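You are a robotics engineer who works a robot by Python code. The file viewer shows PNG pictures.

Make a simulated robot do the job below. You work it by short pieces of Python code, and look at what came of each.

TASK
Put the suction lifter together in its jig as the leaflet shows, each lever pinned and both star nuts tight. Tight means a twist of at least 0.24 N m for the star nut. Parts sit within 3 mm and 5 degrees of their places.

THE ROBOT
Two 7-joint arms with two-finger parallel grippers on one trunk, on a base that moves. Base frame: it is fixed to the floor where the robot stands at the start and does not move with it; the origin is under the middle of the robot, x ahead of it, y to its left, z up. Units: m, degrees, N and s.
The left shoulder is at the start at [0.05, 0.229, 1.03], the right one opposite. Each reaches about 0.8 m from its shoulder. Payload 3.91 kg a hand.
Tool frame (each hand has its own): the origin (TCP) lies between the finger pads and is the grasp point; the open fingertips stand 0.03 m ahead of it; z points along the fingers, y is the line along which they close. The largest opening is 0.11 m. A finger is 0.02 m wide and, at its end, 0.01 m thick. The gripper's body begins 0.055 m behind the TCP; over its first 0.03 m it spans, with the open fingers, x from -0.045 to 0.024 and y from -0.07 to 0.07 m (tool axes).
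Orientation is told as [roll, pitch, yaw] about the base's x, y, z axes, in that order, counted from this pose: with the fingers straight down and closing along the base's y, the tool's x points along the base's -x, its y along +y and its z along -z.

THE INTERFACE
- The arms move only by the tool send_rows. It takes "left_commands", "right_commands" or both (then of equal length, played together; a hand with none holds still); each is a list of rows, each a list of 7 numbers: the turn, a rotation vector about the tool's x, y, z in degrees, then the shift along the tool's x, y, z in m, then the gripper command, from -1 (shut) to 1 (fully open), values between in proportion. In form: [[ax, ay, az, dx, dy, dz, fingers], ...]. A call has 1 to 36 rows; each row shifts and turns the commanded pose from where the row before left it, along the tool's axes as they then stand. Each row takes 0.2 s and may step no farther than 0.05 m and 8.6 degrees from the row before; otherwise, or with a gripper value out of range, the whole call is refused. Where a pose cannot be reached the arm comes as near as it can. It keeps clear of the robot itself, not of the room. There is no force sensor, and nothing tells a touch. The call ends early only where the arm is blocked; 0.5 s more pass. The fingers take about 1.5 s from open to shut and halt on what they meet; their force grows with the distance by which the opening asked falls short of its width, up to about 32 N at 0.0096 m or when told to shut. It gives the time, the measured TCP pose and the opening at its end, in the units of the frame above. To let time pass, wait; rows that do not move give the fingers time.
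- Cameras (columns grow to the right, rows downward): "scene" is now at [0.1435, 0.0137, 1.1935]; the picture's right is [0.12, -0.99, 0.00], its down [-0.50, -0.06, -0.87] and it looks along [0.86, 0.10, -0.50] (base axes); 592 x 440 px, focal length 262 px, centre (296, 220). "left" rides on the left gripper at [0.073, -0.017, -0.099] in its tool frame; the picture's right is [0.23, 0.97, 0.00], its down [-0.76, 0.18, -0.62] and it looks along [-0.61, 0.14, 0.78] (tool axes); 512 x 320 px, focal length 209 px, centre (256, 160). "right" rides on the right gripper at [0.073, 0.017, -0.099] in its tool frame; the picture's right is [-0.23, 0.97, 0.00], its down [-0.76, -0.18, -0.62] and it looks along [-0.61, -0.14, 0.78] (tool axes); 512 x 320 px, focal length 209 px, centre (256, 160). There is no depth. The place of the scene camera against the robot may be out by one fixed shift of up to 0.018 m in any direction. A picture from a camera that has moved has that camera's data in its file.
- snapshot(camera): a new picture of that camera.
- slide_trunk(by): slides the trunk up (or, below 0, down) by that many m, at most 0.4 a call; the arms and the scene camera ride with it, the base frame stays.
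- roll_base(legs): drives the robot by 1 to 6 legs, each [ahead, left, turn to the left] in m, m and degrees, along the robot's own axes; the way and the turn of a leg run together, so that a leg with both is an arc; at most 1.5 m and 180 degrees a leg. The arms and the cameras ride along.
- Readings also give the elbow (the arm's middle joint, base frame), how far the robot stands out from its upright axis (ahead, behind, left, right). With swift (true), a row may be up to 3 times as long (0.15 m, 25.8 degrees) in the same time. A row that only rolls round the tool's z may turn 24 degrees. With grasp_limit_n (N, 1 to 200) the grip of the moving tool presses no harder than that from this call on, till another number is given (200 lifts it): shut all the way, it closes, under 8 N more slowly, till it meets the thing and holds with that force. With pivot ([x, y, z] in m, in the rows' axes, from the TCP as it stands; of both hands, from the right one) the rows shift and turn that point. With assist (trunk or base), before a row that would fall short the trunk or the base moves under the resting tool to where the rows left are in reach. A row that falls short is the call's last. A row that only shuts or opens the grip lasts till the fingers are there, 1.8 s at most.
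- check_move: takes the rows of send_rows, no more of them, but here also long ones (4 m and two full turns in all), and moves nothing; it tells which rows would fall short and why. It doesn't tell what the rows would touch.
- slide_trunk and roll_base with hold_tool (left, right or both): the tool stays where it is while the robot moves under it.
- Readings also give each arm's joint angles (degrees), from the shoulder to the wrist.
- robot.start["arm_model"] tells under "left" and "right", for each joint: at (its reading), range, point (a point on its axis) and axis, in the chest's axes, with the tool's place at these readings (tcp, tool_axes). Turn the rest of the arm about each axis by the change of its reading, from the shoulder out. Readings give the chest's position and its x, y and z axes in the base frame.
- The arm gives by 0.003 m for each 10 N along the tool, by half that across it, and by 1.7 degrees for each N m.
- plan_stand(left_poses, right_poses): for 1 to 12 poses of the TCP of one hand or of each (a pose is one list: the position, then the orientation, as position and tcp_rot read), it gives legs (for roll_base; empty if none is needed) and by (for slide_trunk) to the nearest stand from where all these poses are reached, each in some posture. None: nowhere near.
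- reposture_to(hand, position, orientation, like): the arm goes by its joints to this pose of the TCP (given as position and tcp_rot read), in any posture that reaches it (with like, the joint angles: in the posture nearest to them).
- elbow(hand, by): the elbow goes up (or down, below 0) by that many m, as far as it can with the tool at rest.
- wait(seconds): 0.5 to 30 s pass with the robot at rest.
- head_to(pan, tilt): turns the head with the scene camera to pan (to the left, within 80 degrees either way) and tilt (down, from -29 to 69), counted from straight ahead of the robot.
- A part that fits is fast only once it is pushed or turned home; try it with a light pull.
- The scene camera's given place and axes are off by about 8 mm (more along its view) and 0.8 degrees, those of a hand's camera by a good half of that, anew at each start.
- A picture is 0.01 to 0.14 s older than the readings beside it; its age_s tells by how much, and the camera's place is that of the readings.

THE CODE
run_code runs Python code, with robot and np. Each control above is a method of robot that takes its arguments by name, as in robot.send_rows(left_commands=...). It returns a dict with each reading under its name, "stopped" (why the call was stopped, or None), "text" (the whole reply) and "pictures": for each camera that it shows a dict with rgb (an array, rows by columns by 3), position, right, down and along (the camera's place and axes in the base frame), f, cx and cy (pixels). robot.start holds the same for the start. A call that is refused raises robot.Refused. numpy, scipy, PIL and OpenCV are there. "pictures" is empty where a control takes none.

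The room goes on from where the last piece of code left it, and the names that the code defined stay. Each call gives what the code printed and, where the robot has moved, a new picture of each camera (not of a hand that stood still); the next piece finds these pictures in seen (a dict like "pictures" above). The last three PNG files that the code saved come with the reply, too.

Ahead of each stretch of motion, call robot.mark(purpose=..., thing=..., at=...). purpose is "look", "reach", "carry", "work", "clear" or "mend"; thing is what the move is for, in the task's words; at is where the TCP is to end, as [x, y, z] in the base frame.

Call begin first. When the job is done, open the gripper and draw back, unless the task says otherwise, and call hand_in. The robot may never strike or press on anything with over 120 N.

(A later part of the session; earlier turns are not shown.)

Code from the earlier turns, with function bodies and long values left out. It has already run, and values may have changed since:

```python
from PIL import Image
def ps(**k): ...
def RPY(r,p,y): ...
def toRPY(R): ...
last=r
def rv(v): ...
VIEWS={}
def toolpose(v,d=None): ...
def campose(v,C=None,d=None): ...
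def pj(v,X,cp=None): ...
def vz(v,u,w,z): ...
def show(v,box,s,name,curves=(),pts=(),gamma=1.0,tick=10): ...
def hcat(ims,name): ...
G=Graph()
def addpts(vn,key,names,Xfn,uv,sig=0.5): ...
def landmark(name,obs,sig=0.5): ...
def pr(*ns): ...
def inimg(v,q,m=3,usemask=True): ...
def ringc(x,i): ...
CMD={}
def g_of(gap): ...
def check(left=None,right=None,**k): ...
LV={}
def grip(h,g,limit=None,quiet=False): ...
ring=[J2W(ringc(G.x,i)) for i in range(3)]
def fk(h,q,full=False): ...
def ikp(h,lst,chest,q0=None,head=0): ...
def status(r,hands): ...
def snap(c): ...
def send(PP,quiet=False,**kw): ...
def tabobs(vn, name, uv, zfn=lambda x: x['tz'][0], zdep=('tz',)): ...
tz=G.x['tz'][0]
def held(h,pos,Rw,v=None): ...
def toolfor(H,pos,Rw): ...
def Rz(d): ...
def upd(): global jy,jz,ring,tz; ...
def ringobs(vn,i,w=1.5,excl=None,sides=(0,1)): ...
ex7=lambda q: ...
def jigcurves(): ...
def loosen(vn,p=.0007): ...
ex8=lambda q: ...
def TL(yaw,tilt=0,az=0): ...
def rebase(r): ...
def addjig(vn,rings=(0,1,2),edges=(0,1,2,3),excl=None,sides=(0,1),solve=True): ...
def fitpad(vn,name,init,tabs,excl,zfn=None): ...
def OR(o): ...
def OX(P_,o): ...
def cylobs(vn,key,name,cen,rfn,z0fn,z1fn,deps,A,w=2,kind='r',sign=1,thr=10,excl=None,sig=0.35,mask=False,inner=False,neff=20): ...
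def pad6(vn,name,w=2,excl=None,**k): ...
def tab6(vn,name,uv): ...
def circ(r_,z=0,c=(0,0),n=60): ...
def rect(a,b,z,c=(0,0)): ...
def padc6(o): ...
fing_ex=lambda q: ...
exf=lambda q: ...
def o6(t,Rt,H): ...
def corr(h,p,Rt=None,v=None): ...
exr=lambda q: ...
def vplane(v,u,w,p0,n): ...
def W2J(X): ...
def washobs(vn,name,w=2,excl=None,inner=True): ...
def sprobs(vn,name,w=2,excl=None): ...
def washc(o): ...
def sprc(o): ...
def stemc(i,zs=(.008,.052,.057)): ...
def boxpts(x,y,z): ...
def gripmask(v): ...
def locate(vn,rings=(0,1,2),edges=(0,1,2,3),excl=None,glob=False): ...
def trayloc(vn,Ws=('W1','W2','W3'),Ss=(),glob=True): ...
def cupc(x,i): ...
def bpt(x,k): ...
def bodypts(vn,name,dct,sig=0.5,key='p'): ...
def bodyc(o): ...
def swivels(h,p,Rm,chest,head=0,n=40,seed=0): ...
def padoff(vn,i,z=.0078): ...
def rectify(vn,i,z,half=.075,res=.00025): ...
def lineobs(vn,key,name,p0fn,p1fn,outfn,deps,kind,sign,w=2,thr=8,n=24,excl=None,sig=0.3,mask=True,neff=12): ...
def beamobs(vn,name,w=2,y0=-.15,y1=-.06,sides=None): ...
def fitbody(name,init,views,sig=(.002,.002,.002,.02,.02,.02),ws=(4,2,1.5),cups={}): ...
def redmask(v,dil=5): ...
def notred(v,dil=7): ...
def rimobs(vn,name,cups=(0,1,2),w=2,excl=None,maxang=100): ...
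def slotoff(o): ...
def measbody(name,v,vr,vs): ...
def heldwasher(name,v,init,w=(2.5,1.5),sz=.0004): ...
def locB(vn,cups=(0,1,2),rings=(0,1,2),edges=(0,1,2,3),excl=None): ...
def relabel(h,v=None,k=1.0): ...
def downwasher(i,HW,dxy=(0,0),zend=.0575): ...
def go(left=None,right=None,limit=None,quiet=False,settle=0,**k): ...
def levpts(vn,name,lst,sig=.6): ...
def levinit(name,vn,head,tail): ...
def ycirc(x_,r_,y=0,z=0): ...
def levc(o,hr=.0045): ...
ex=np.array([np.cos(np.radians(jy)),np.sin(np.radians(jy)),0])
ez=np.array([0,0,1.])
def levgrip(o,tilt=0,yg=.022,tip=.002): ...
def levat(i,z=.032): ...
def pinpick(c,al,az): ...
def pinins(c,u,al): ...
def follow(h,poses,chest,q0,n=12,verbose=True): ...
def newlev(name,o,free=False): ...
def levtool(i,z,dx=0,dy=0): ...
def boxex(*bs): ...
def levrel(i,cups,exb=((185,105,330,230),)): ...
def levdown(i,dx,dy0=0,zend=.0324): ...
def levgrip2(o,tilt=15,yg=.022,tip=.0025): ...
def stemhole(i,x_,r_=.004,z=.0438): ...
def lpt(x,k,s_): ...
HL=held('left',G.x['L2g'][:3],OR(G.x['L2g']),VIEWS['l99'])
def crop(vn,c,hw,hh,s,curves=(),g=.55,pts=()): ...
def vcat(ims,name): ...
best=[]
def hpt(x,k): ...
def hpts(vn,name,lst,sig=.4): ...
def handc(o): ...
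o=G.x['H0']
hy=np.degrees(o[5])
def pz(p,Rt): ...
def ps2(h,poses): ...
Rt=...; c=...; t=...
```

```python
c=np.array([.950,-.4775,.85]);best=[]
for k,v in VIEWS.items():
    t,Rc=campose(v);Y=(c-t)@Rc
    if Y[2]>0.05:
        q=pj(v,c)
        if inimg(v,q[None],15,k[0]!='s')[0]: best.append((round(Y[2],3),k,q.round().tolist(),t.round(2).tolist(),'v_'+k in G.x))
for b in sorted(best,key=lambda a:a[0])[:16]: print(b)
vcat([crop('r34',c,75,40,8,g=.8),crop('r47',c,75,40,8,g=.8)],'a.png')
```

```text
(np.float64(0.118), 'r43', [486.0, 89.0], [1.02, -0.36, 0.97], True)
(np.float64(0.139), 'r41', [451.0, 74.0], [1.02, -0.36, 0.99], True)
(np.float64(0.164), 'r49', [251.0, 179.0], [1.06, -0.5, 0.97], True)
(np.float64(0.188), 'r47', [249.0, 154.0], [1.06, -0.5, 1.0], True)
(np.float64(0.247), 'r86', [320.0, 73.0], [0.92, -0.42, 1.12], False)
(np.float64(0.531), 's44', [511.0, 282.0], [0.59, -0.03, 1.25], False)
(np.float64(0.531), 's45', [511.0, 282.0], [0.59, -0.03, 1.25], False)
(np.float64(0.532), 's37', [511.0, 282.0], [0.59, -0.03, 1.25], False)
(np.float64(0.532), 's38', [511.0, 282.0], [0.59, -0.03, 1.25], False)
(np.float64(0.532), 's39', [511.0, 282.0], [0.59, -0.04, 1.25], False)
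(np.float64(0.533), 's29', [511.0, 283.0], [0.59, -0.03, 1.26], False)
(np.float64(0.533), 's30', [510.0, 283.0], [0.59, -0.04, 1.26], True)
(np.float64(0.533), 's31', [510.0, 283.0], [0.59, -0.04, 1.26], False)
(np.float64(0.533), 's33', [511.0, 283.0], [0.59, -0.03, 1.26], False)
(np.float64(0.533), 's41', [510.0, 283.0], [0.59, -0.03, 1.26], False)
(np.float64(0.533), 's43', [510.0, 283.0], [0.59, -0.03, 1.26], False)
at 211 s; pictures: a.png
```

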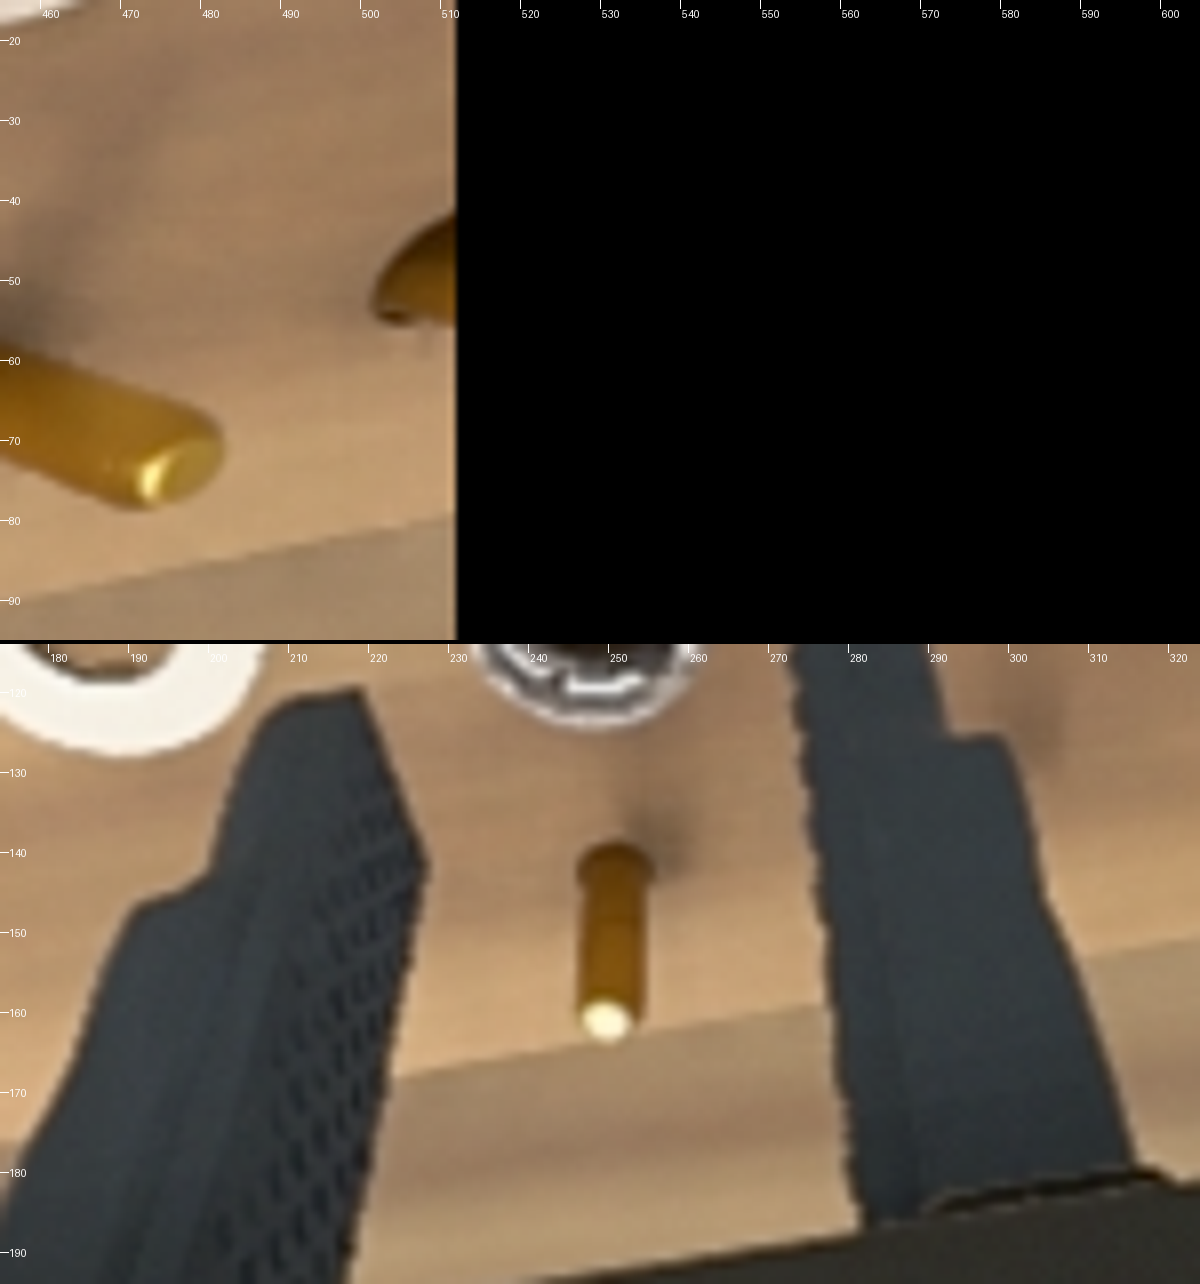

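```python
a=show('r43',(385,50,512,125),11,None,gamma=.8)
b=show('r41',(375,40,512,105),10,None,gamma=.8)
vcat([a,b],'a.png')
a=show('r86',(275,50,370,95),14,None,gamma=.8)
b=show('s86',(497,274,560,300),20,None,gamma=.8)
vcat([a,b],'b.png')
```

```text
at 211 s; pictures: a.png, b.png
```

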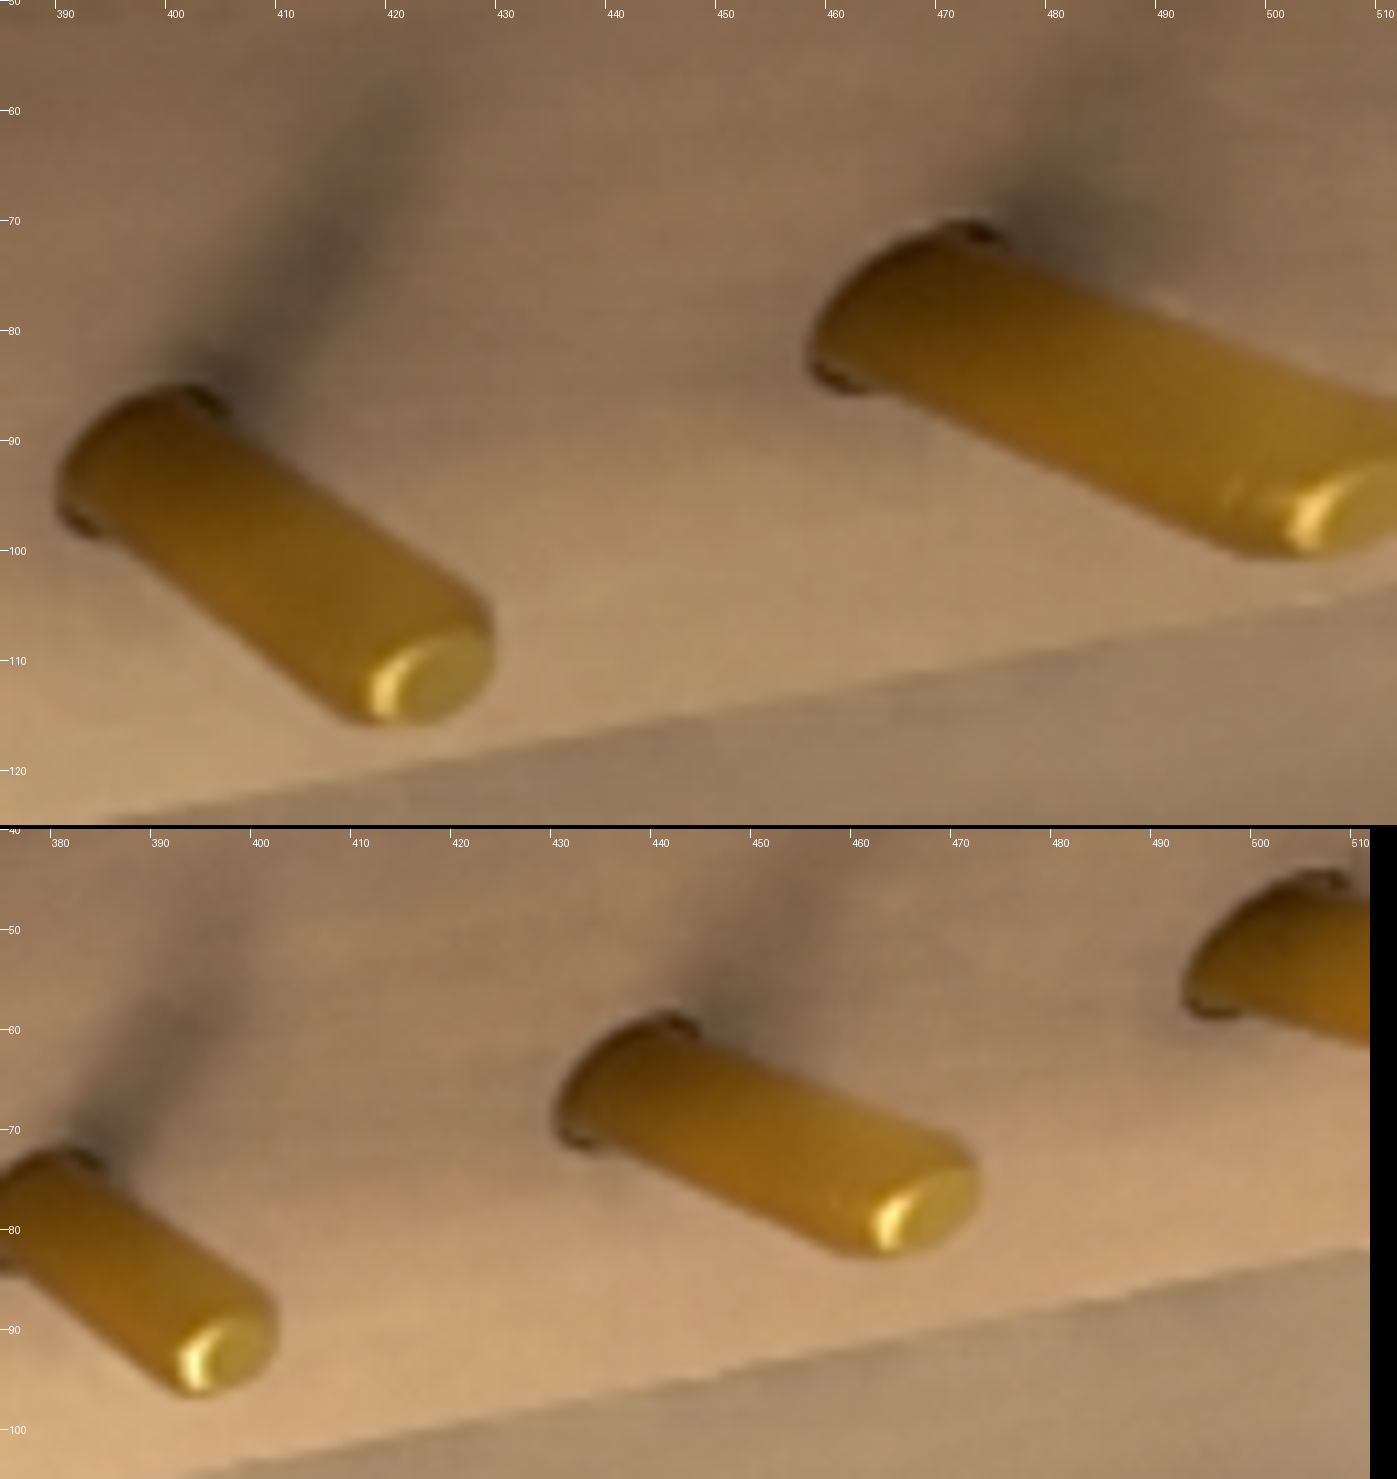

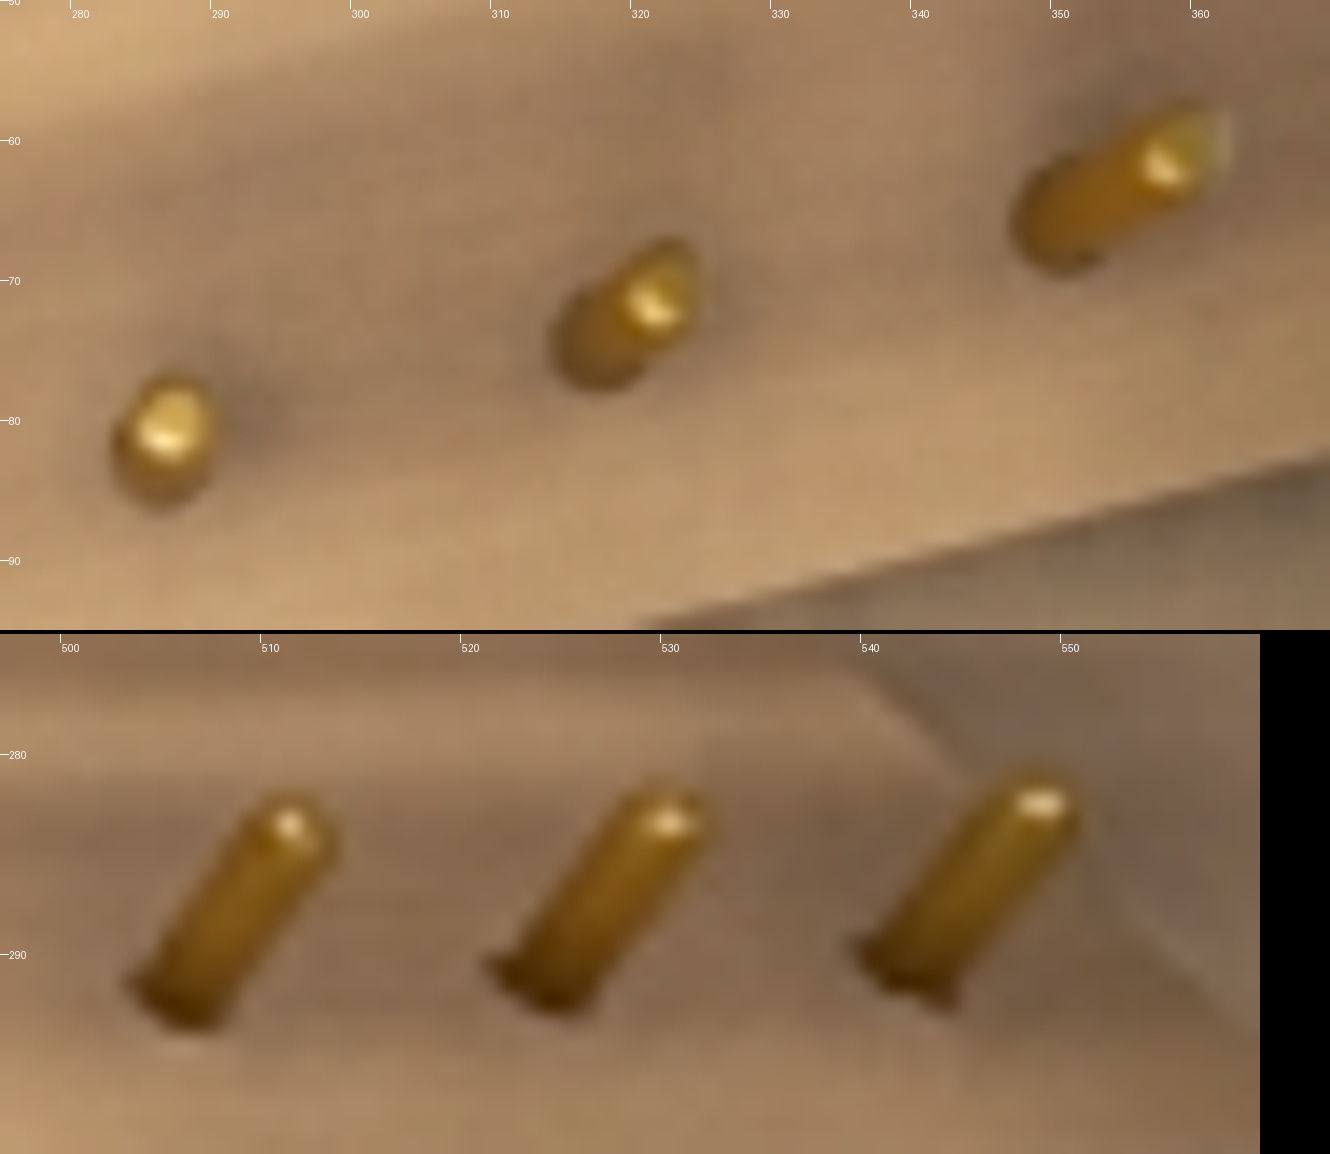

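```python
for k in [k for k in G.F if isinstance(k,tuple) and str(k[1]).startswith('pin')]: G.F.pop(k)
landmark('pin1t',{'r43':(424.3,111.3),'r41':(398.3,92.5),'r86':(287.4,80.0),'s86':(511.7,283.4),'r34':(478,73.3)},.5)
landmark('pin2t',{'r43':(509.5,96),'r41':(468.0,77.5),'r86':(322.4,70.2),'s86':(530.6,283.2),'r47':(249.8,161.2)},.5)
landmark('pin3t',{'r86':(359.6,60.6),'s86':(549.1,282.3)},.5)
landmark('pin1b',{'r43':(398,92.2),'r86':(286.7,82.7),'s86':(505.8,292.2)},.5)
landmark('pin2b',{'r43':(467.8,78.0),'r41':(437.8,65.3),'r86':(317.9,74.2),'s86':(524,291.4),'r47':(251,143)},.5)
landmark('pin3b',{'r41':(501.7,51.5),'r86':(351.2,65.5),'s86':(542.2,290.7)},.5)
PN=['pin%d%s'%(i,e) for i in(1,2,3) for e in 'bt']
for n in PN: G.pr[n]=(G.x[n].copy(),np.ones(3)*.02)
G.solve(free=PN+['v_r86','v_s86']);pr(*PN);G.report('pin')
def pinsil(v,a,b,r_):
    t,_=campose(v);u=(b-a)/np.linalg.norm(b-a);n=np.cross(u,t-a);n/=np.linalg.norm(n)
    return [np.array([a+s_*r_*n,b+s_*r_*n]) for s_ in(1,-1)]
def ring3(c,u,r_):
    u=u/np.linalg.norm(u);e1=np.cross(u,[.3,.5,.8]);e1/=np.linalg.norm(e1);e2=np.cross(u,e1);A=np.linspace(0,2*np.pi,40)[:,None]
    return c+r_*(np.cos(A)*e1+np.sin(A)*e2)
def pinc(v,a,b,r_=.0035,re=.0024):
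    if isinstance(v,str): v=VIEWS[v]
    return [(s_,0) for s_ in pinsil(v,a,b,r_)]+[(ring3(a,b-a,re),2),(ring3(b,b-a,re),1)]
C=sum([pinc('r43',G.x['pin%db'%i],G.x['pin%dt'%i]) for i in(1,2)],[])
show('r43',(385,50,512,125),11,'a.png',C,gamma=.8)
```

```text
pin1b [ 0.9486 -0.439   0.8341] +- [0.0004 0.0005 0.0008]
pin1t [ 0.9488 -0.4389  0.8619] +- [0.0003 0.0004 0.0005]
pin2b [ 0.9508 -0.4788  0.8345] +- [0.0003 0.0003 0.0005]
pin2t [ 0.951  -0.4786  0.8622] +- [0.0002 0.0003 0.0003]
pin3b [ 0.9527 -0.5189  0.8341] +- [0.0003 0.0007 0.0008]
pin3t [ 0.953  -0.519   0.8608] +- [0.0006 0.001  0.0018]
('r43', 'pin1t') 2 rms 0.23 med 0.22
('r41', 'pin1t') 2 rms 0.68 med -0.68
('r86', 'pin1t') 2 rms 0.37 med -0.00
('s86', 'pin1t') 2 rms 0.44 med 0.22
('r34', 'pin1t') 2 rms 0.22 med 0.18
('r43', 'pin2t') 2 rms 0.60 med -0.41
('r41', 'pin2t') 2 rms 0.71 med 0.35
('r86', 'pin2t') 2 rms 0.39 med 0.37
('s86', 'pin2t') 2 rms 0.99 med -0.65
('r47', 'pin2t') 2 rms 0.04 med -0.04
('r86', 'pin3t') 2 rms 0.04 med 0.04
('s86', 'pin3t') 2 rms 0.05 med -0.05
('r43', 'pin1b') 2 rms 0.10 med 0.10
('r86', 'pin1b') 2 rms 0.28 med -0.26
('s86', 'pin1b') 2 rms 0.34 med 0.21
('r43', 'pin2b') 2 rms 0.20 med 0.08
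('r41', 'pin2b') 2 rms 0.27 med 0.26
('r86', 'pin2b') 2 rms 0.33 med -0.04
('s86', 'pin2b') 2 rms 0.26 med 0.05
('r47', 'pin2b') 2 rms 0.46 med -0.45
('r41', 'pin3b') 2 rms 0.17 med 0.17
('r86', 'pin3b') 2 rms 0.24 med -0.19
('s86', 'pin3b') 2 rms 0.50 med 0.10
at 211 s; pictures: a.png
```

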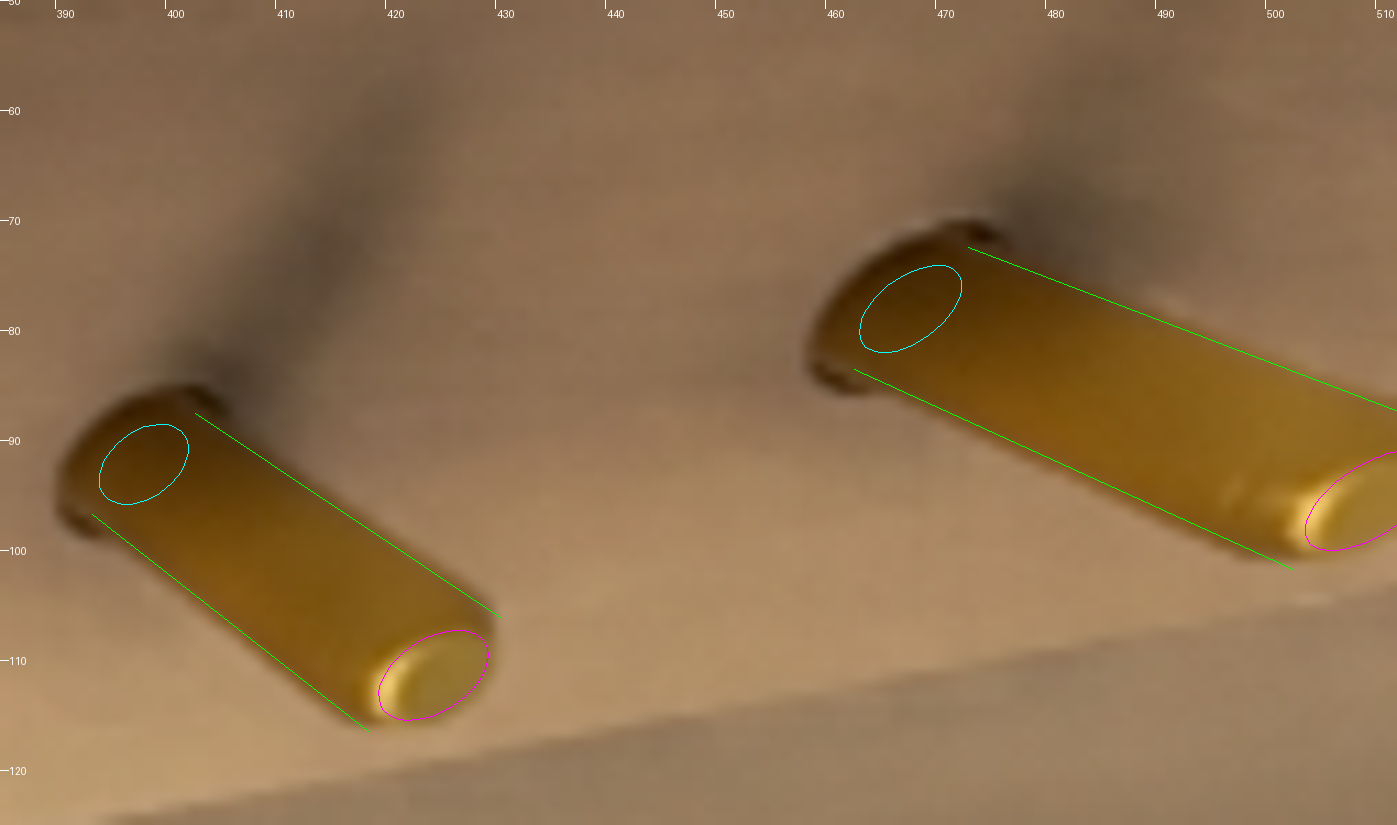

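```python
PT=np.array([.002,0,.0233])
def pinpick(top,al,az):
    Rt=TL(az+180,al,az);return np.array(top)-Rt@PT,Rt
pins=[np.array([.9487,-.439,.862]),np.array([.9509,-.4787,.862]),np.array([.953,-.5189,.862])]
pP,RP=pinpick(pins[0],63,10);print(pP,toRPY(RP))
p0=CMD['left'][0].copy()
Lw=[(p0+[0,0,.04],None,None,.03),(np.array([.785,-.085,.995]),TL(92.8,8,-87),None),(np.array([.76,.15,1.01]),RPY(0,0,95),None),(np.array([.70,.39,1.01]),RPY(0,0,100),g_of(.06))]
Rw_=[(pP-.07*RP[:,2]+[0,0,.03],RP,g_of(.022)),(pP-.025*RP[:,2]+[0,0,.004],RP,None,.03),(pP,RP,None,.015)]
check(left=Lw,right=Rw_)
robot.mark(purpose='reach',thing='pin',at=pP.tolist())
go(left=Lw,right=Rw_,settle=2)
v=LV['right']
C=sum([pinc(v,p-[0,0,.0275],p,.00375) for p in pins],[])
show(v,(170,60,350,190),7,'a.png',C,gamma=.8)
```

```text
[ 0.9274 -0.4428  0.8708] [   0.   63. -170.]
17 rows: every row is in reach
left pos [0.6996 0.3911 1.008 ] rpy [-0.   0.1 99.8] gap 0.0604 | off cmd mm [-0.4  1.1 -2. ] deg [-0.13 -0.03 -0.21] 
   joints [107.2, 73.0, -92.9, 113.3, -79.9, 100.3, -39.2] elbow [0.4669, 0.5708, 1.138]
right pos [ 0.9266 -0.4427  0.8695] rpy [  -0.1   63.1 -170.2] gap 0.0226 | off cmd mm [-0.8  0.  -1.3] deg [ 0.06 -0.09 -0.09] 
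   joints [61.6, 69.5, -79.5, 71.7, -55.7, 11.2, -41.7] elbow [0.4719, -0.4596, 1.0551]
t 215.7 stopped None chest [0.3107, 0.0508, 1.1099] views ['s104', 'l104', 'r104']
at 216 s; pictures: scene, right, left, a.png
```

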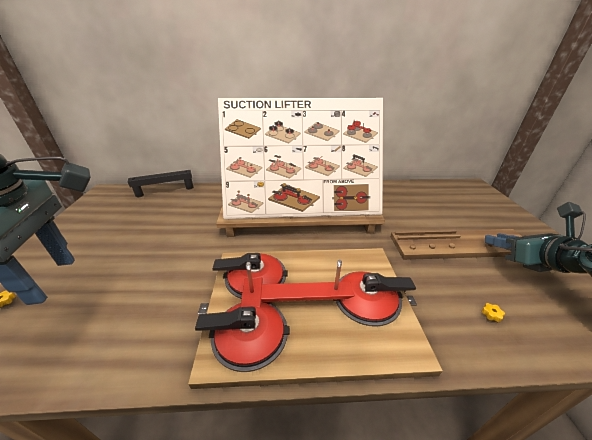

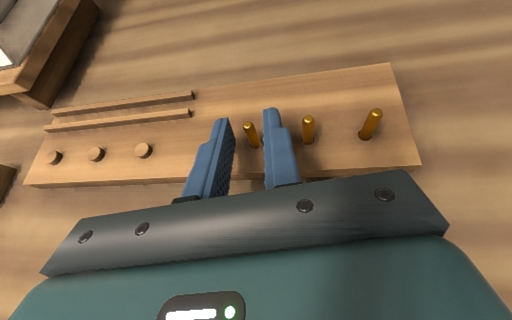

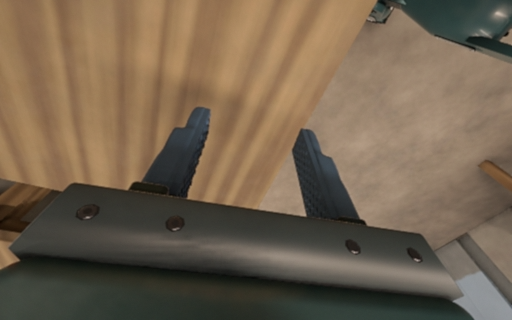

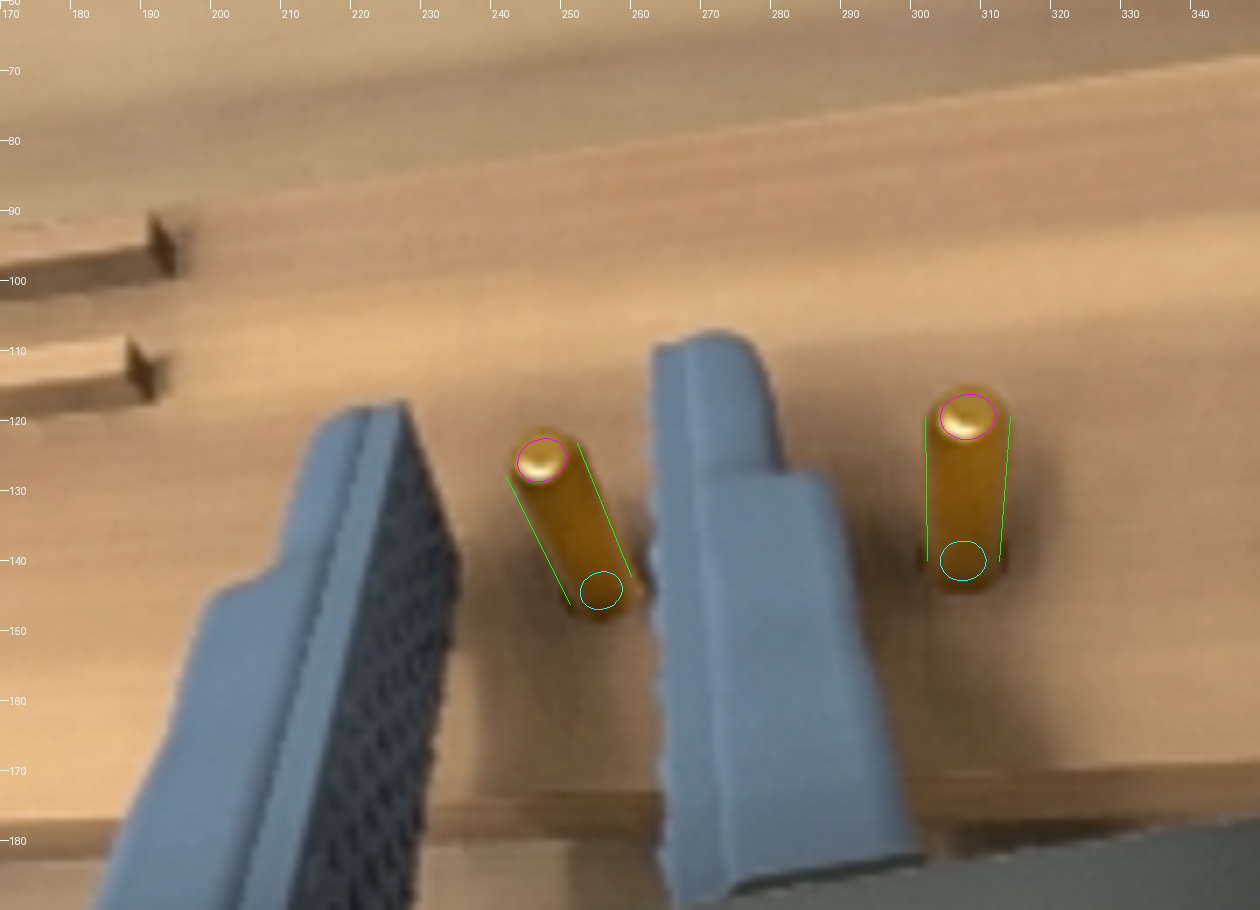

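```python
grip('right',-1,limit=25)
vg=LV['right']
p0=CMD['right'][0].copy()
robot.mark(purpose='carry',thing='pin',at=(np.r_[ring[2][:2],jz+.06]-.04*ex).tolist())
go(right=[(p0+[0,0,.012],None,None,.01),(p0+[0,0,.03],None,None,.02)],settle=1)
v=LV['right']
a=show(vg,(215,95,295,175),9,None,pinc(vg,pins[0]-[0,0,.0275],pins[0],.00375),gamma=.8)
b=show(v,(215,95,295,175),9,None,gamma=.8)
hcat([a,b],'a.png')
show(LV['scene'],(470,205,540,265),14,'b.png',gamma=.8)
```

```text
right pos [ 0.9266 -0.4428  0.8696] rpy [  -0.1   63.1 -170.2] gap 0.0062 | off cmd mm [-0.8 -0.  -1.2] deg [ 0.06 -0.1  -0.1 ] 
   joints [61.6, 69.5, -79.5, 71.7, -55.7, 11.2, -41.6] elbow [0.4719, -0.4596, 1.0551]
t 216.8 stopped None chest [0.3107, 0.0508, 1.1099] views ['s105', 'r105']
right pos [ 0.9276 -0.4415  0.8997] rpy [  -0.1   63.1 -170.2] gap 0.0062 | off cmd mm [ 0.3  1.2 -1.1] deg [ 0.05 -0.04 -0.16] 
   joints [71.0, 71.5, -88.3, 74.3, -59.1, 11.6, -34.9] elbow [0.4753, -0.4643, 1.0767]
t 218.1 stopped None chest [0.3115, 0.0506, 1.1132] views ['s106', 'r106']
at 218 s; pictures: scene, right, a.png, b.png
```

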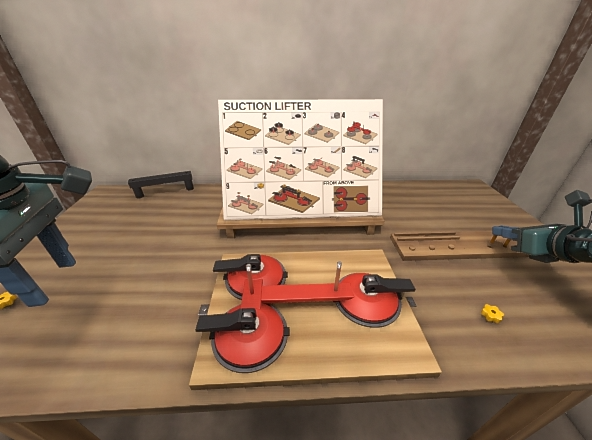

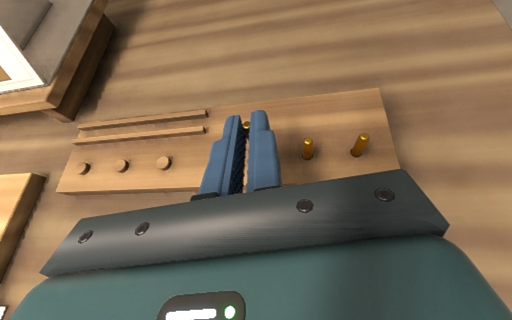

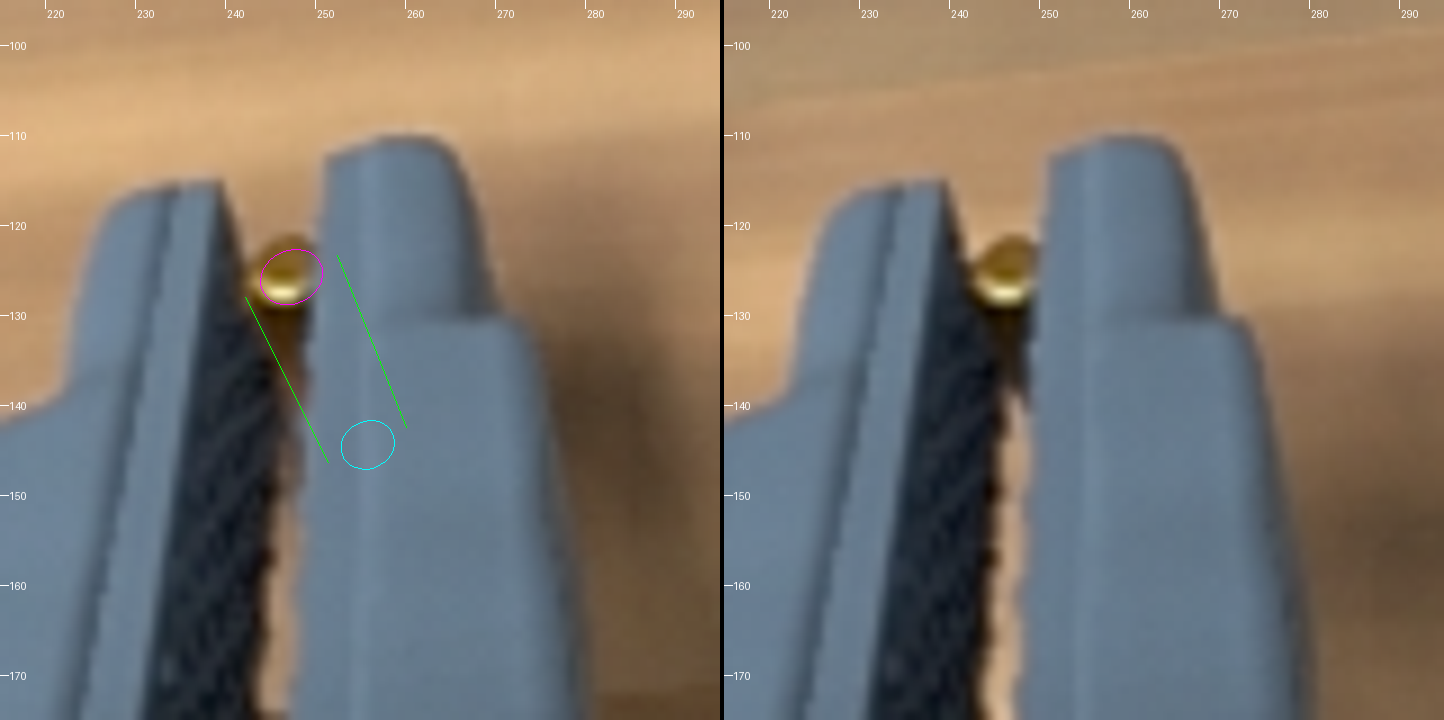

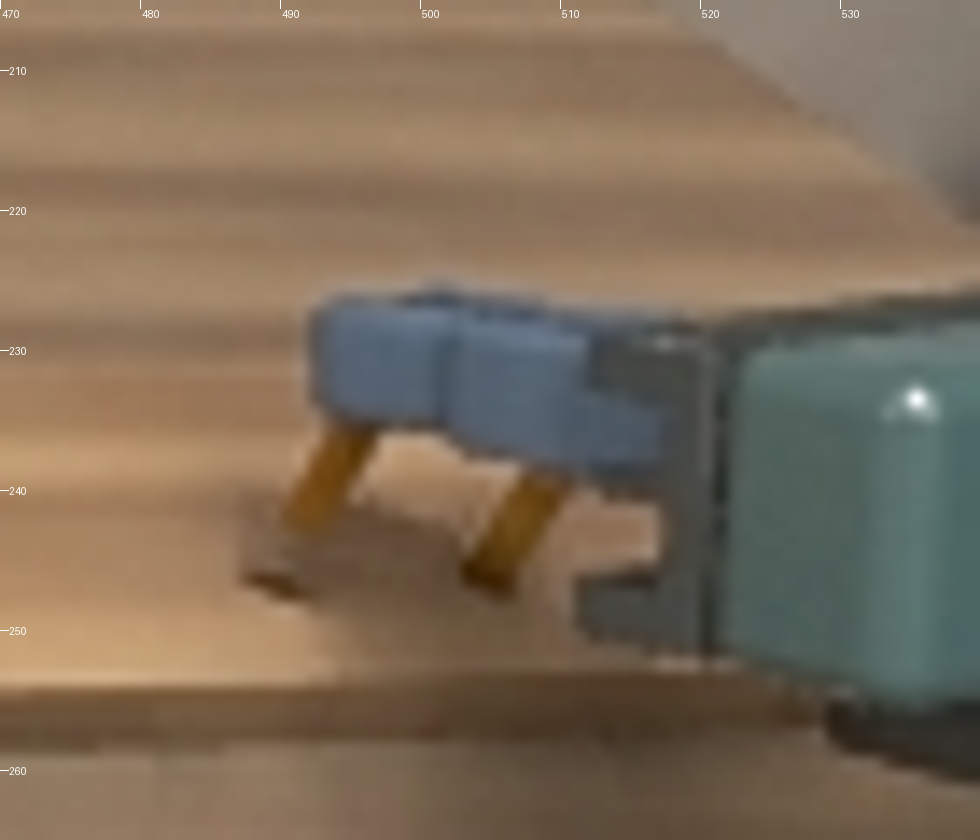

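```python
top=vz(vg,247.0,125.2,.862);HP=held('right',top,np.eye(3),vg);print('T',HP[0],'u',-HP[1][:,2])
def pinw(v=None,L=.04,H=None):
    H=H or HP;t,Rt=toolpose(v or LV['right']);a=t+Rt@H[0];u=-(Rt@H[1])[:,2];return a,a+L*u
for L in(.036,.038,.040,.042,.044): print(L,pj(LV['scene'],pinw(L=L)[1]))
a,b=pinw(L=.04)
show(LV['scene'],(480,215,520,255),22,'b.png',pinc(LV['scene'],b,a,.00375),gamma=.8)
def pintool(tip,u,L,roll=0,H=None):
    """tool pose with the pin's tip at `tip`, pointing along u; camera behind and below"""
    H=H or HP;ut=-H[1][:,2];yt=np.array([0,1.,0]);yt=yt-ut*(yt@ut);yt/=np.linalg.norm(yt)
    u=np.array(u,float);yw=np.cross(ez,u);yw/=np.linalg.norm(yw);yw=rv(u*np.radians(roll))@yw
    Rt=np.stack([u,yw,np.cross(u,yw)],1)@np.stack([ut,yt,np.cross(ut,yt)],1).T
    return np.array(tip)-L*u-Rt@H[0],Rt
hole=lambda i,z=.0438:np.r_[ring[i][:2],jz+z]
p1,R1=pintool(hole(2)-(.0126+.012)*ex,ex,.04);print(p1,toRPY(R1))
Rw_=[(np.array([.885,-.40,.96]),TL(-150,50,10),None),(np.array([.80,-.28,.985]),TL(-90,36,10),None),(np.array([.72,-.15,.96]),TL(-25,28,5),None),(p1+[-.01,0,.02],R1,None,.03),(p1,R1,None,.015)]
check(right=Rw_)
follow('right',[(str(i),w[0],w[1]) for i,w in enumerate(Rw_)],np.array(last['chest position']),last['right_joint angles'])
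```

```text
T [ 0.0036 -0.0001  0.0239] u [-0.8918  0.0008  0.4523]
0.036 [492.1754 239.831 ]
0.038 [491.8234 240.4564]
0.04 [491.4727 241.0796]
0.042 [491.1231 241.7007]
0.044 [490.7748 242.3195]
[ 0.7146 -0.095   0.903 ] [ -0.     -26.894    2.7558]
27 rows: every row is in reach
   0         [ 79.  78. -82.  92. -97.  37. -14.] err 0.000 minmargin 52 minj6 12 elbow [ 0.45 -0.48  1.1 ]
   1         [  81.   77.  -75.  117. -108.   65.  -47.] err 0.000 minmargin 27 minj6 39 elbow [ 0.45 -0.48  1.11]
   2         [  88.   61.  -84.  135. -114.   83.  -80.] err 0.000 minmargin 9 minj6 67 elbow [ 0.53 -0.44  1.11]
   3         [  93.   48.  -98.  135. -120.   82.  -93.] err 0.000 minmargin 9 minj6 82 elbow [ 0.58 -0.4   1.12]
   4         [  92.   47. -101.  133. -123.   80.  -93.] err 0.000 minmargin 9 minj6 80 elbow [ 0.59 -0.39  1.12]
at 218 s; pictures: scene, b.png
```

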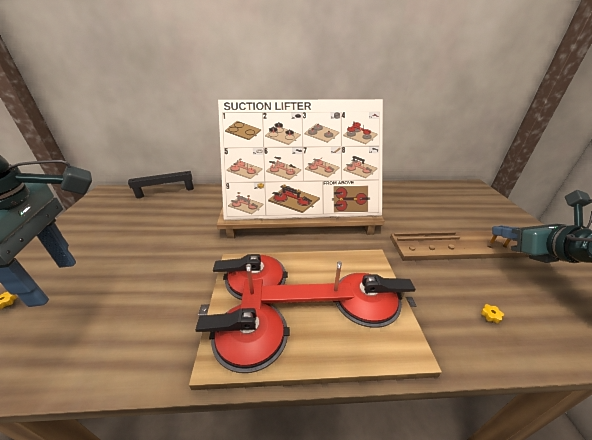

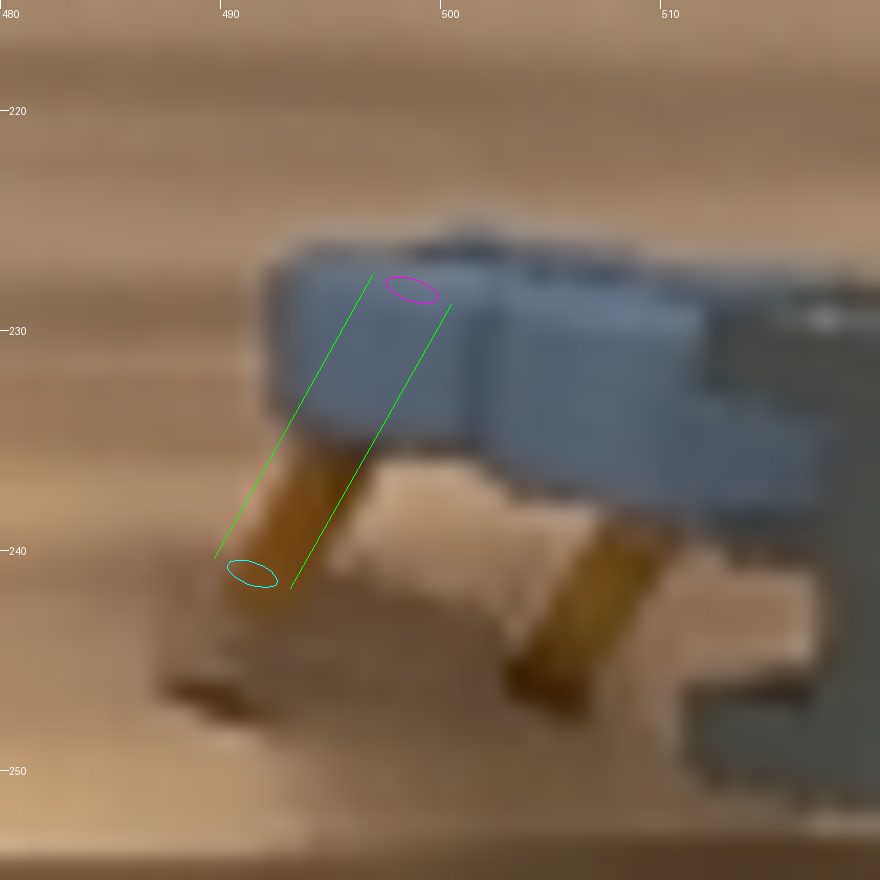

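```python
PL=.042
p1,R1=pintool(hole(2)-(.0126+.010)*ex,ex,PL)
p0=CMD['right'][0].copy()
Rw_=[(np.array([.885,-.40,.955]),TL(-150,50,10),None),(np.array([.80,-.28,.975]),TL(-90,36,10),None),(np.array([.72,-.15,.955]),TL(-25,28,5),None),(p1+[-.008,0,.015],R1,None,.03),(p1,R1,None,.012)]
go(right=Rw_,settle=2)
v=LV['right'];a,b=pinw(L=PL)
A=show(v,(170,50,350,200),5,None,pinc(v,b,a,.00375)+levc(G.x['LJ2'],.005),gamma=.7)
B=show(LV['scene'],(340,260,430,335),10,None,pinc(LV['scene'],b,a,.00375)+levc(G.x['LJ2'],.005),gamma=.7)
hcat([A,B],'a.png')
```

```text
right pos [ 0.7139 -0.0949  0.9023] rpy [  0.1 -26.8   2.8] gap 0.0062 | off cmd mm [-0.8  0.1 -0.7] deg [0.12 0.1  0.11] 
   joints [102.3, 45.6, -111.3, 132.9, -120.0, 73.5, -89.1] elbow [0.5885, -0.3877, 1.1518]
t 224.2 stopped None chest [0.3099, 0.0509, 1.1084] views ['s107', 'r107']
at 224 s; pictures: scene, right, a.png
```

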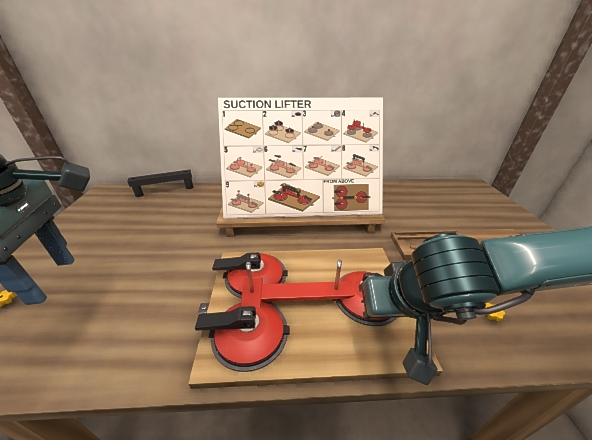

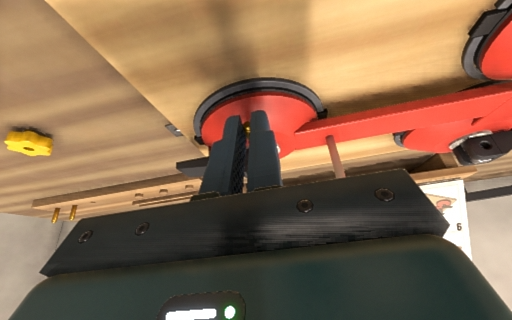

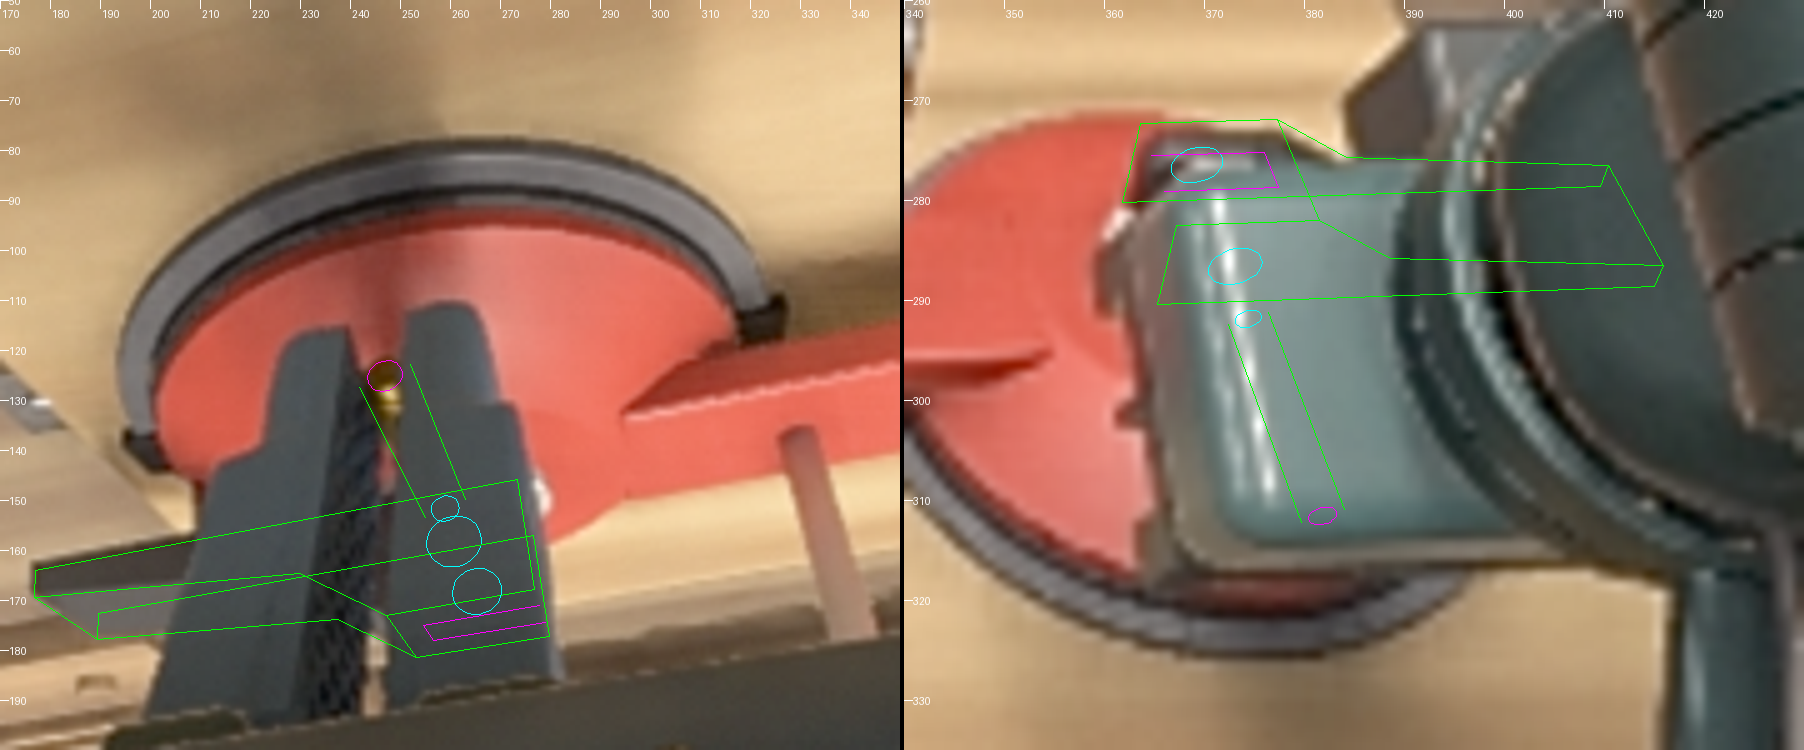

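```python
locB('r107',cups=(2,),rings=(0,2),excl=boxex((195,105,290,230)))
def pinrel(i,v=None,L=None):
    a,b=pinw(v,L or PL);c=ringc(G.x,i);print('pin back',((W2J(a)-c)*1000).round(2),'tip',((W2J(b)-c)*1000).round(2));return a,b
a,b=pinrel(2)
A=show('r106',(230,110,265,150),18,None,gamma=.6)
B=show('r107',(230,110,265,150),18,None,gamma=.6)
hcat([A,B],'a.png')
show('r107',(160,60,512,200),4.5,'b.png',jigcurves()+bodyc(G.x['BJ'])+levc(G.x['LJ2'],.005)+levc(G.x['LJ1'],.005),gamma=.7)
```

```text
r107 n 85 mad 0.34 d [-2.2  0.  -0. ] sd [0.1 0.1 0.1] pose [ 0.7117 -0.0949  0.9023] ('off cmd', array([-3. ,  0.1, -0.7]))
pin back [-67.58   0.31  43.09] tip [-25.58   0.4   43.09]
at 224 s; pictures: a.png, b.png
```

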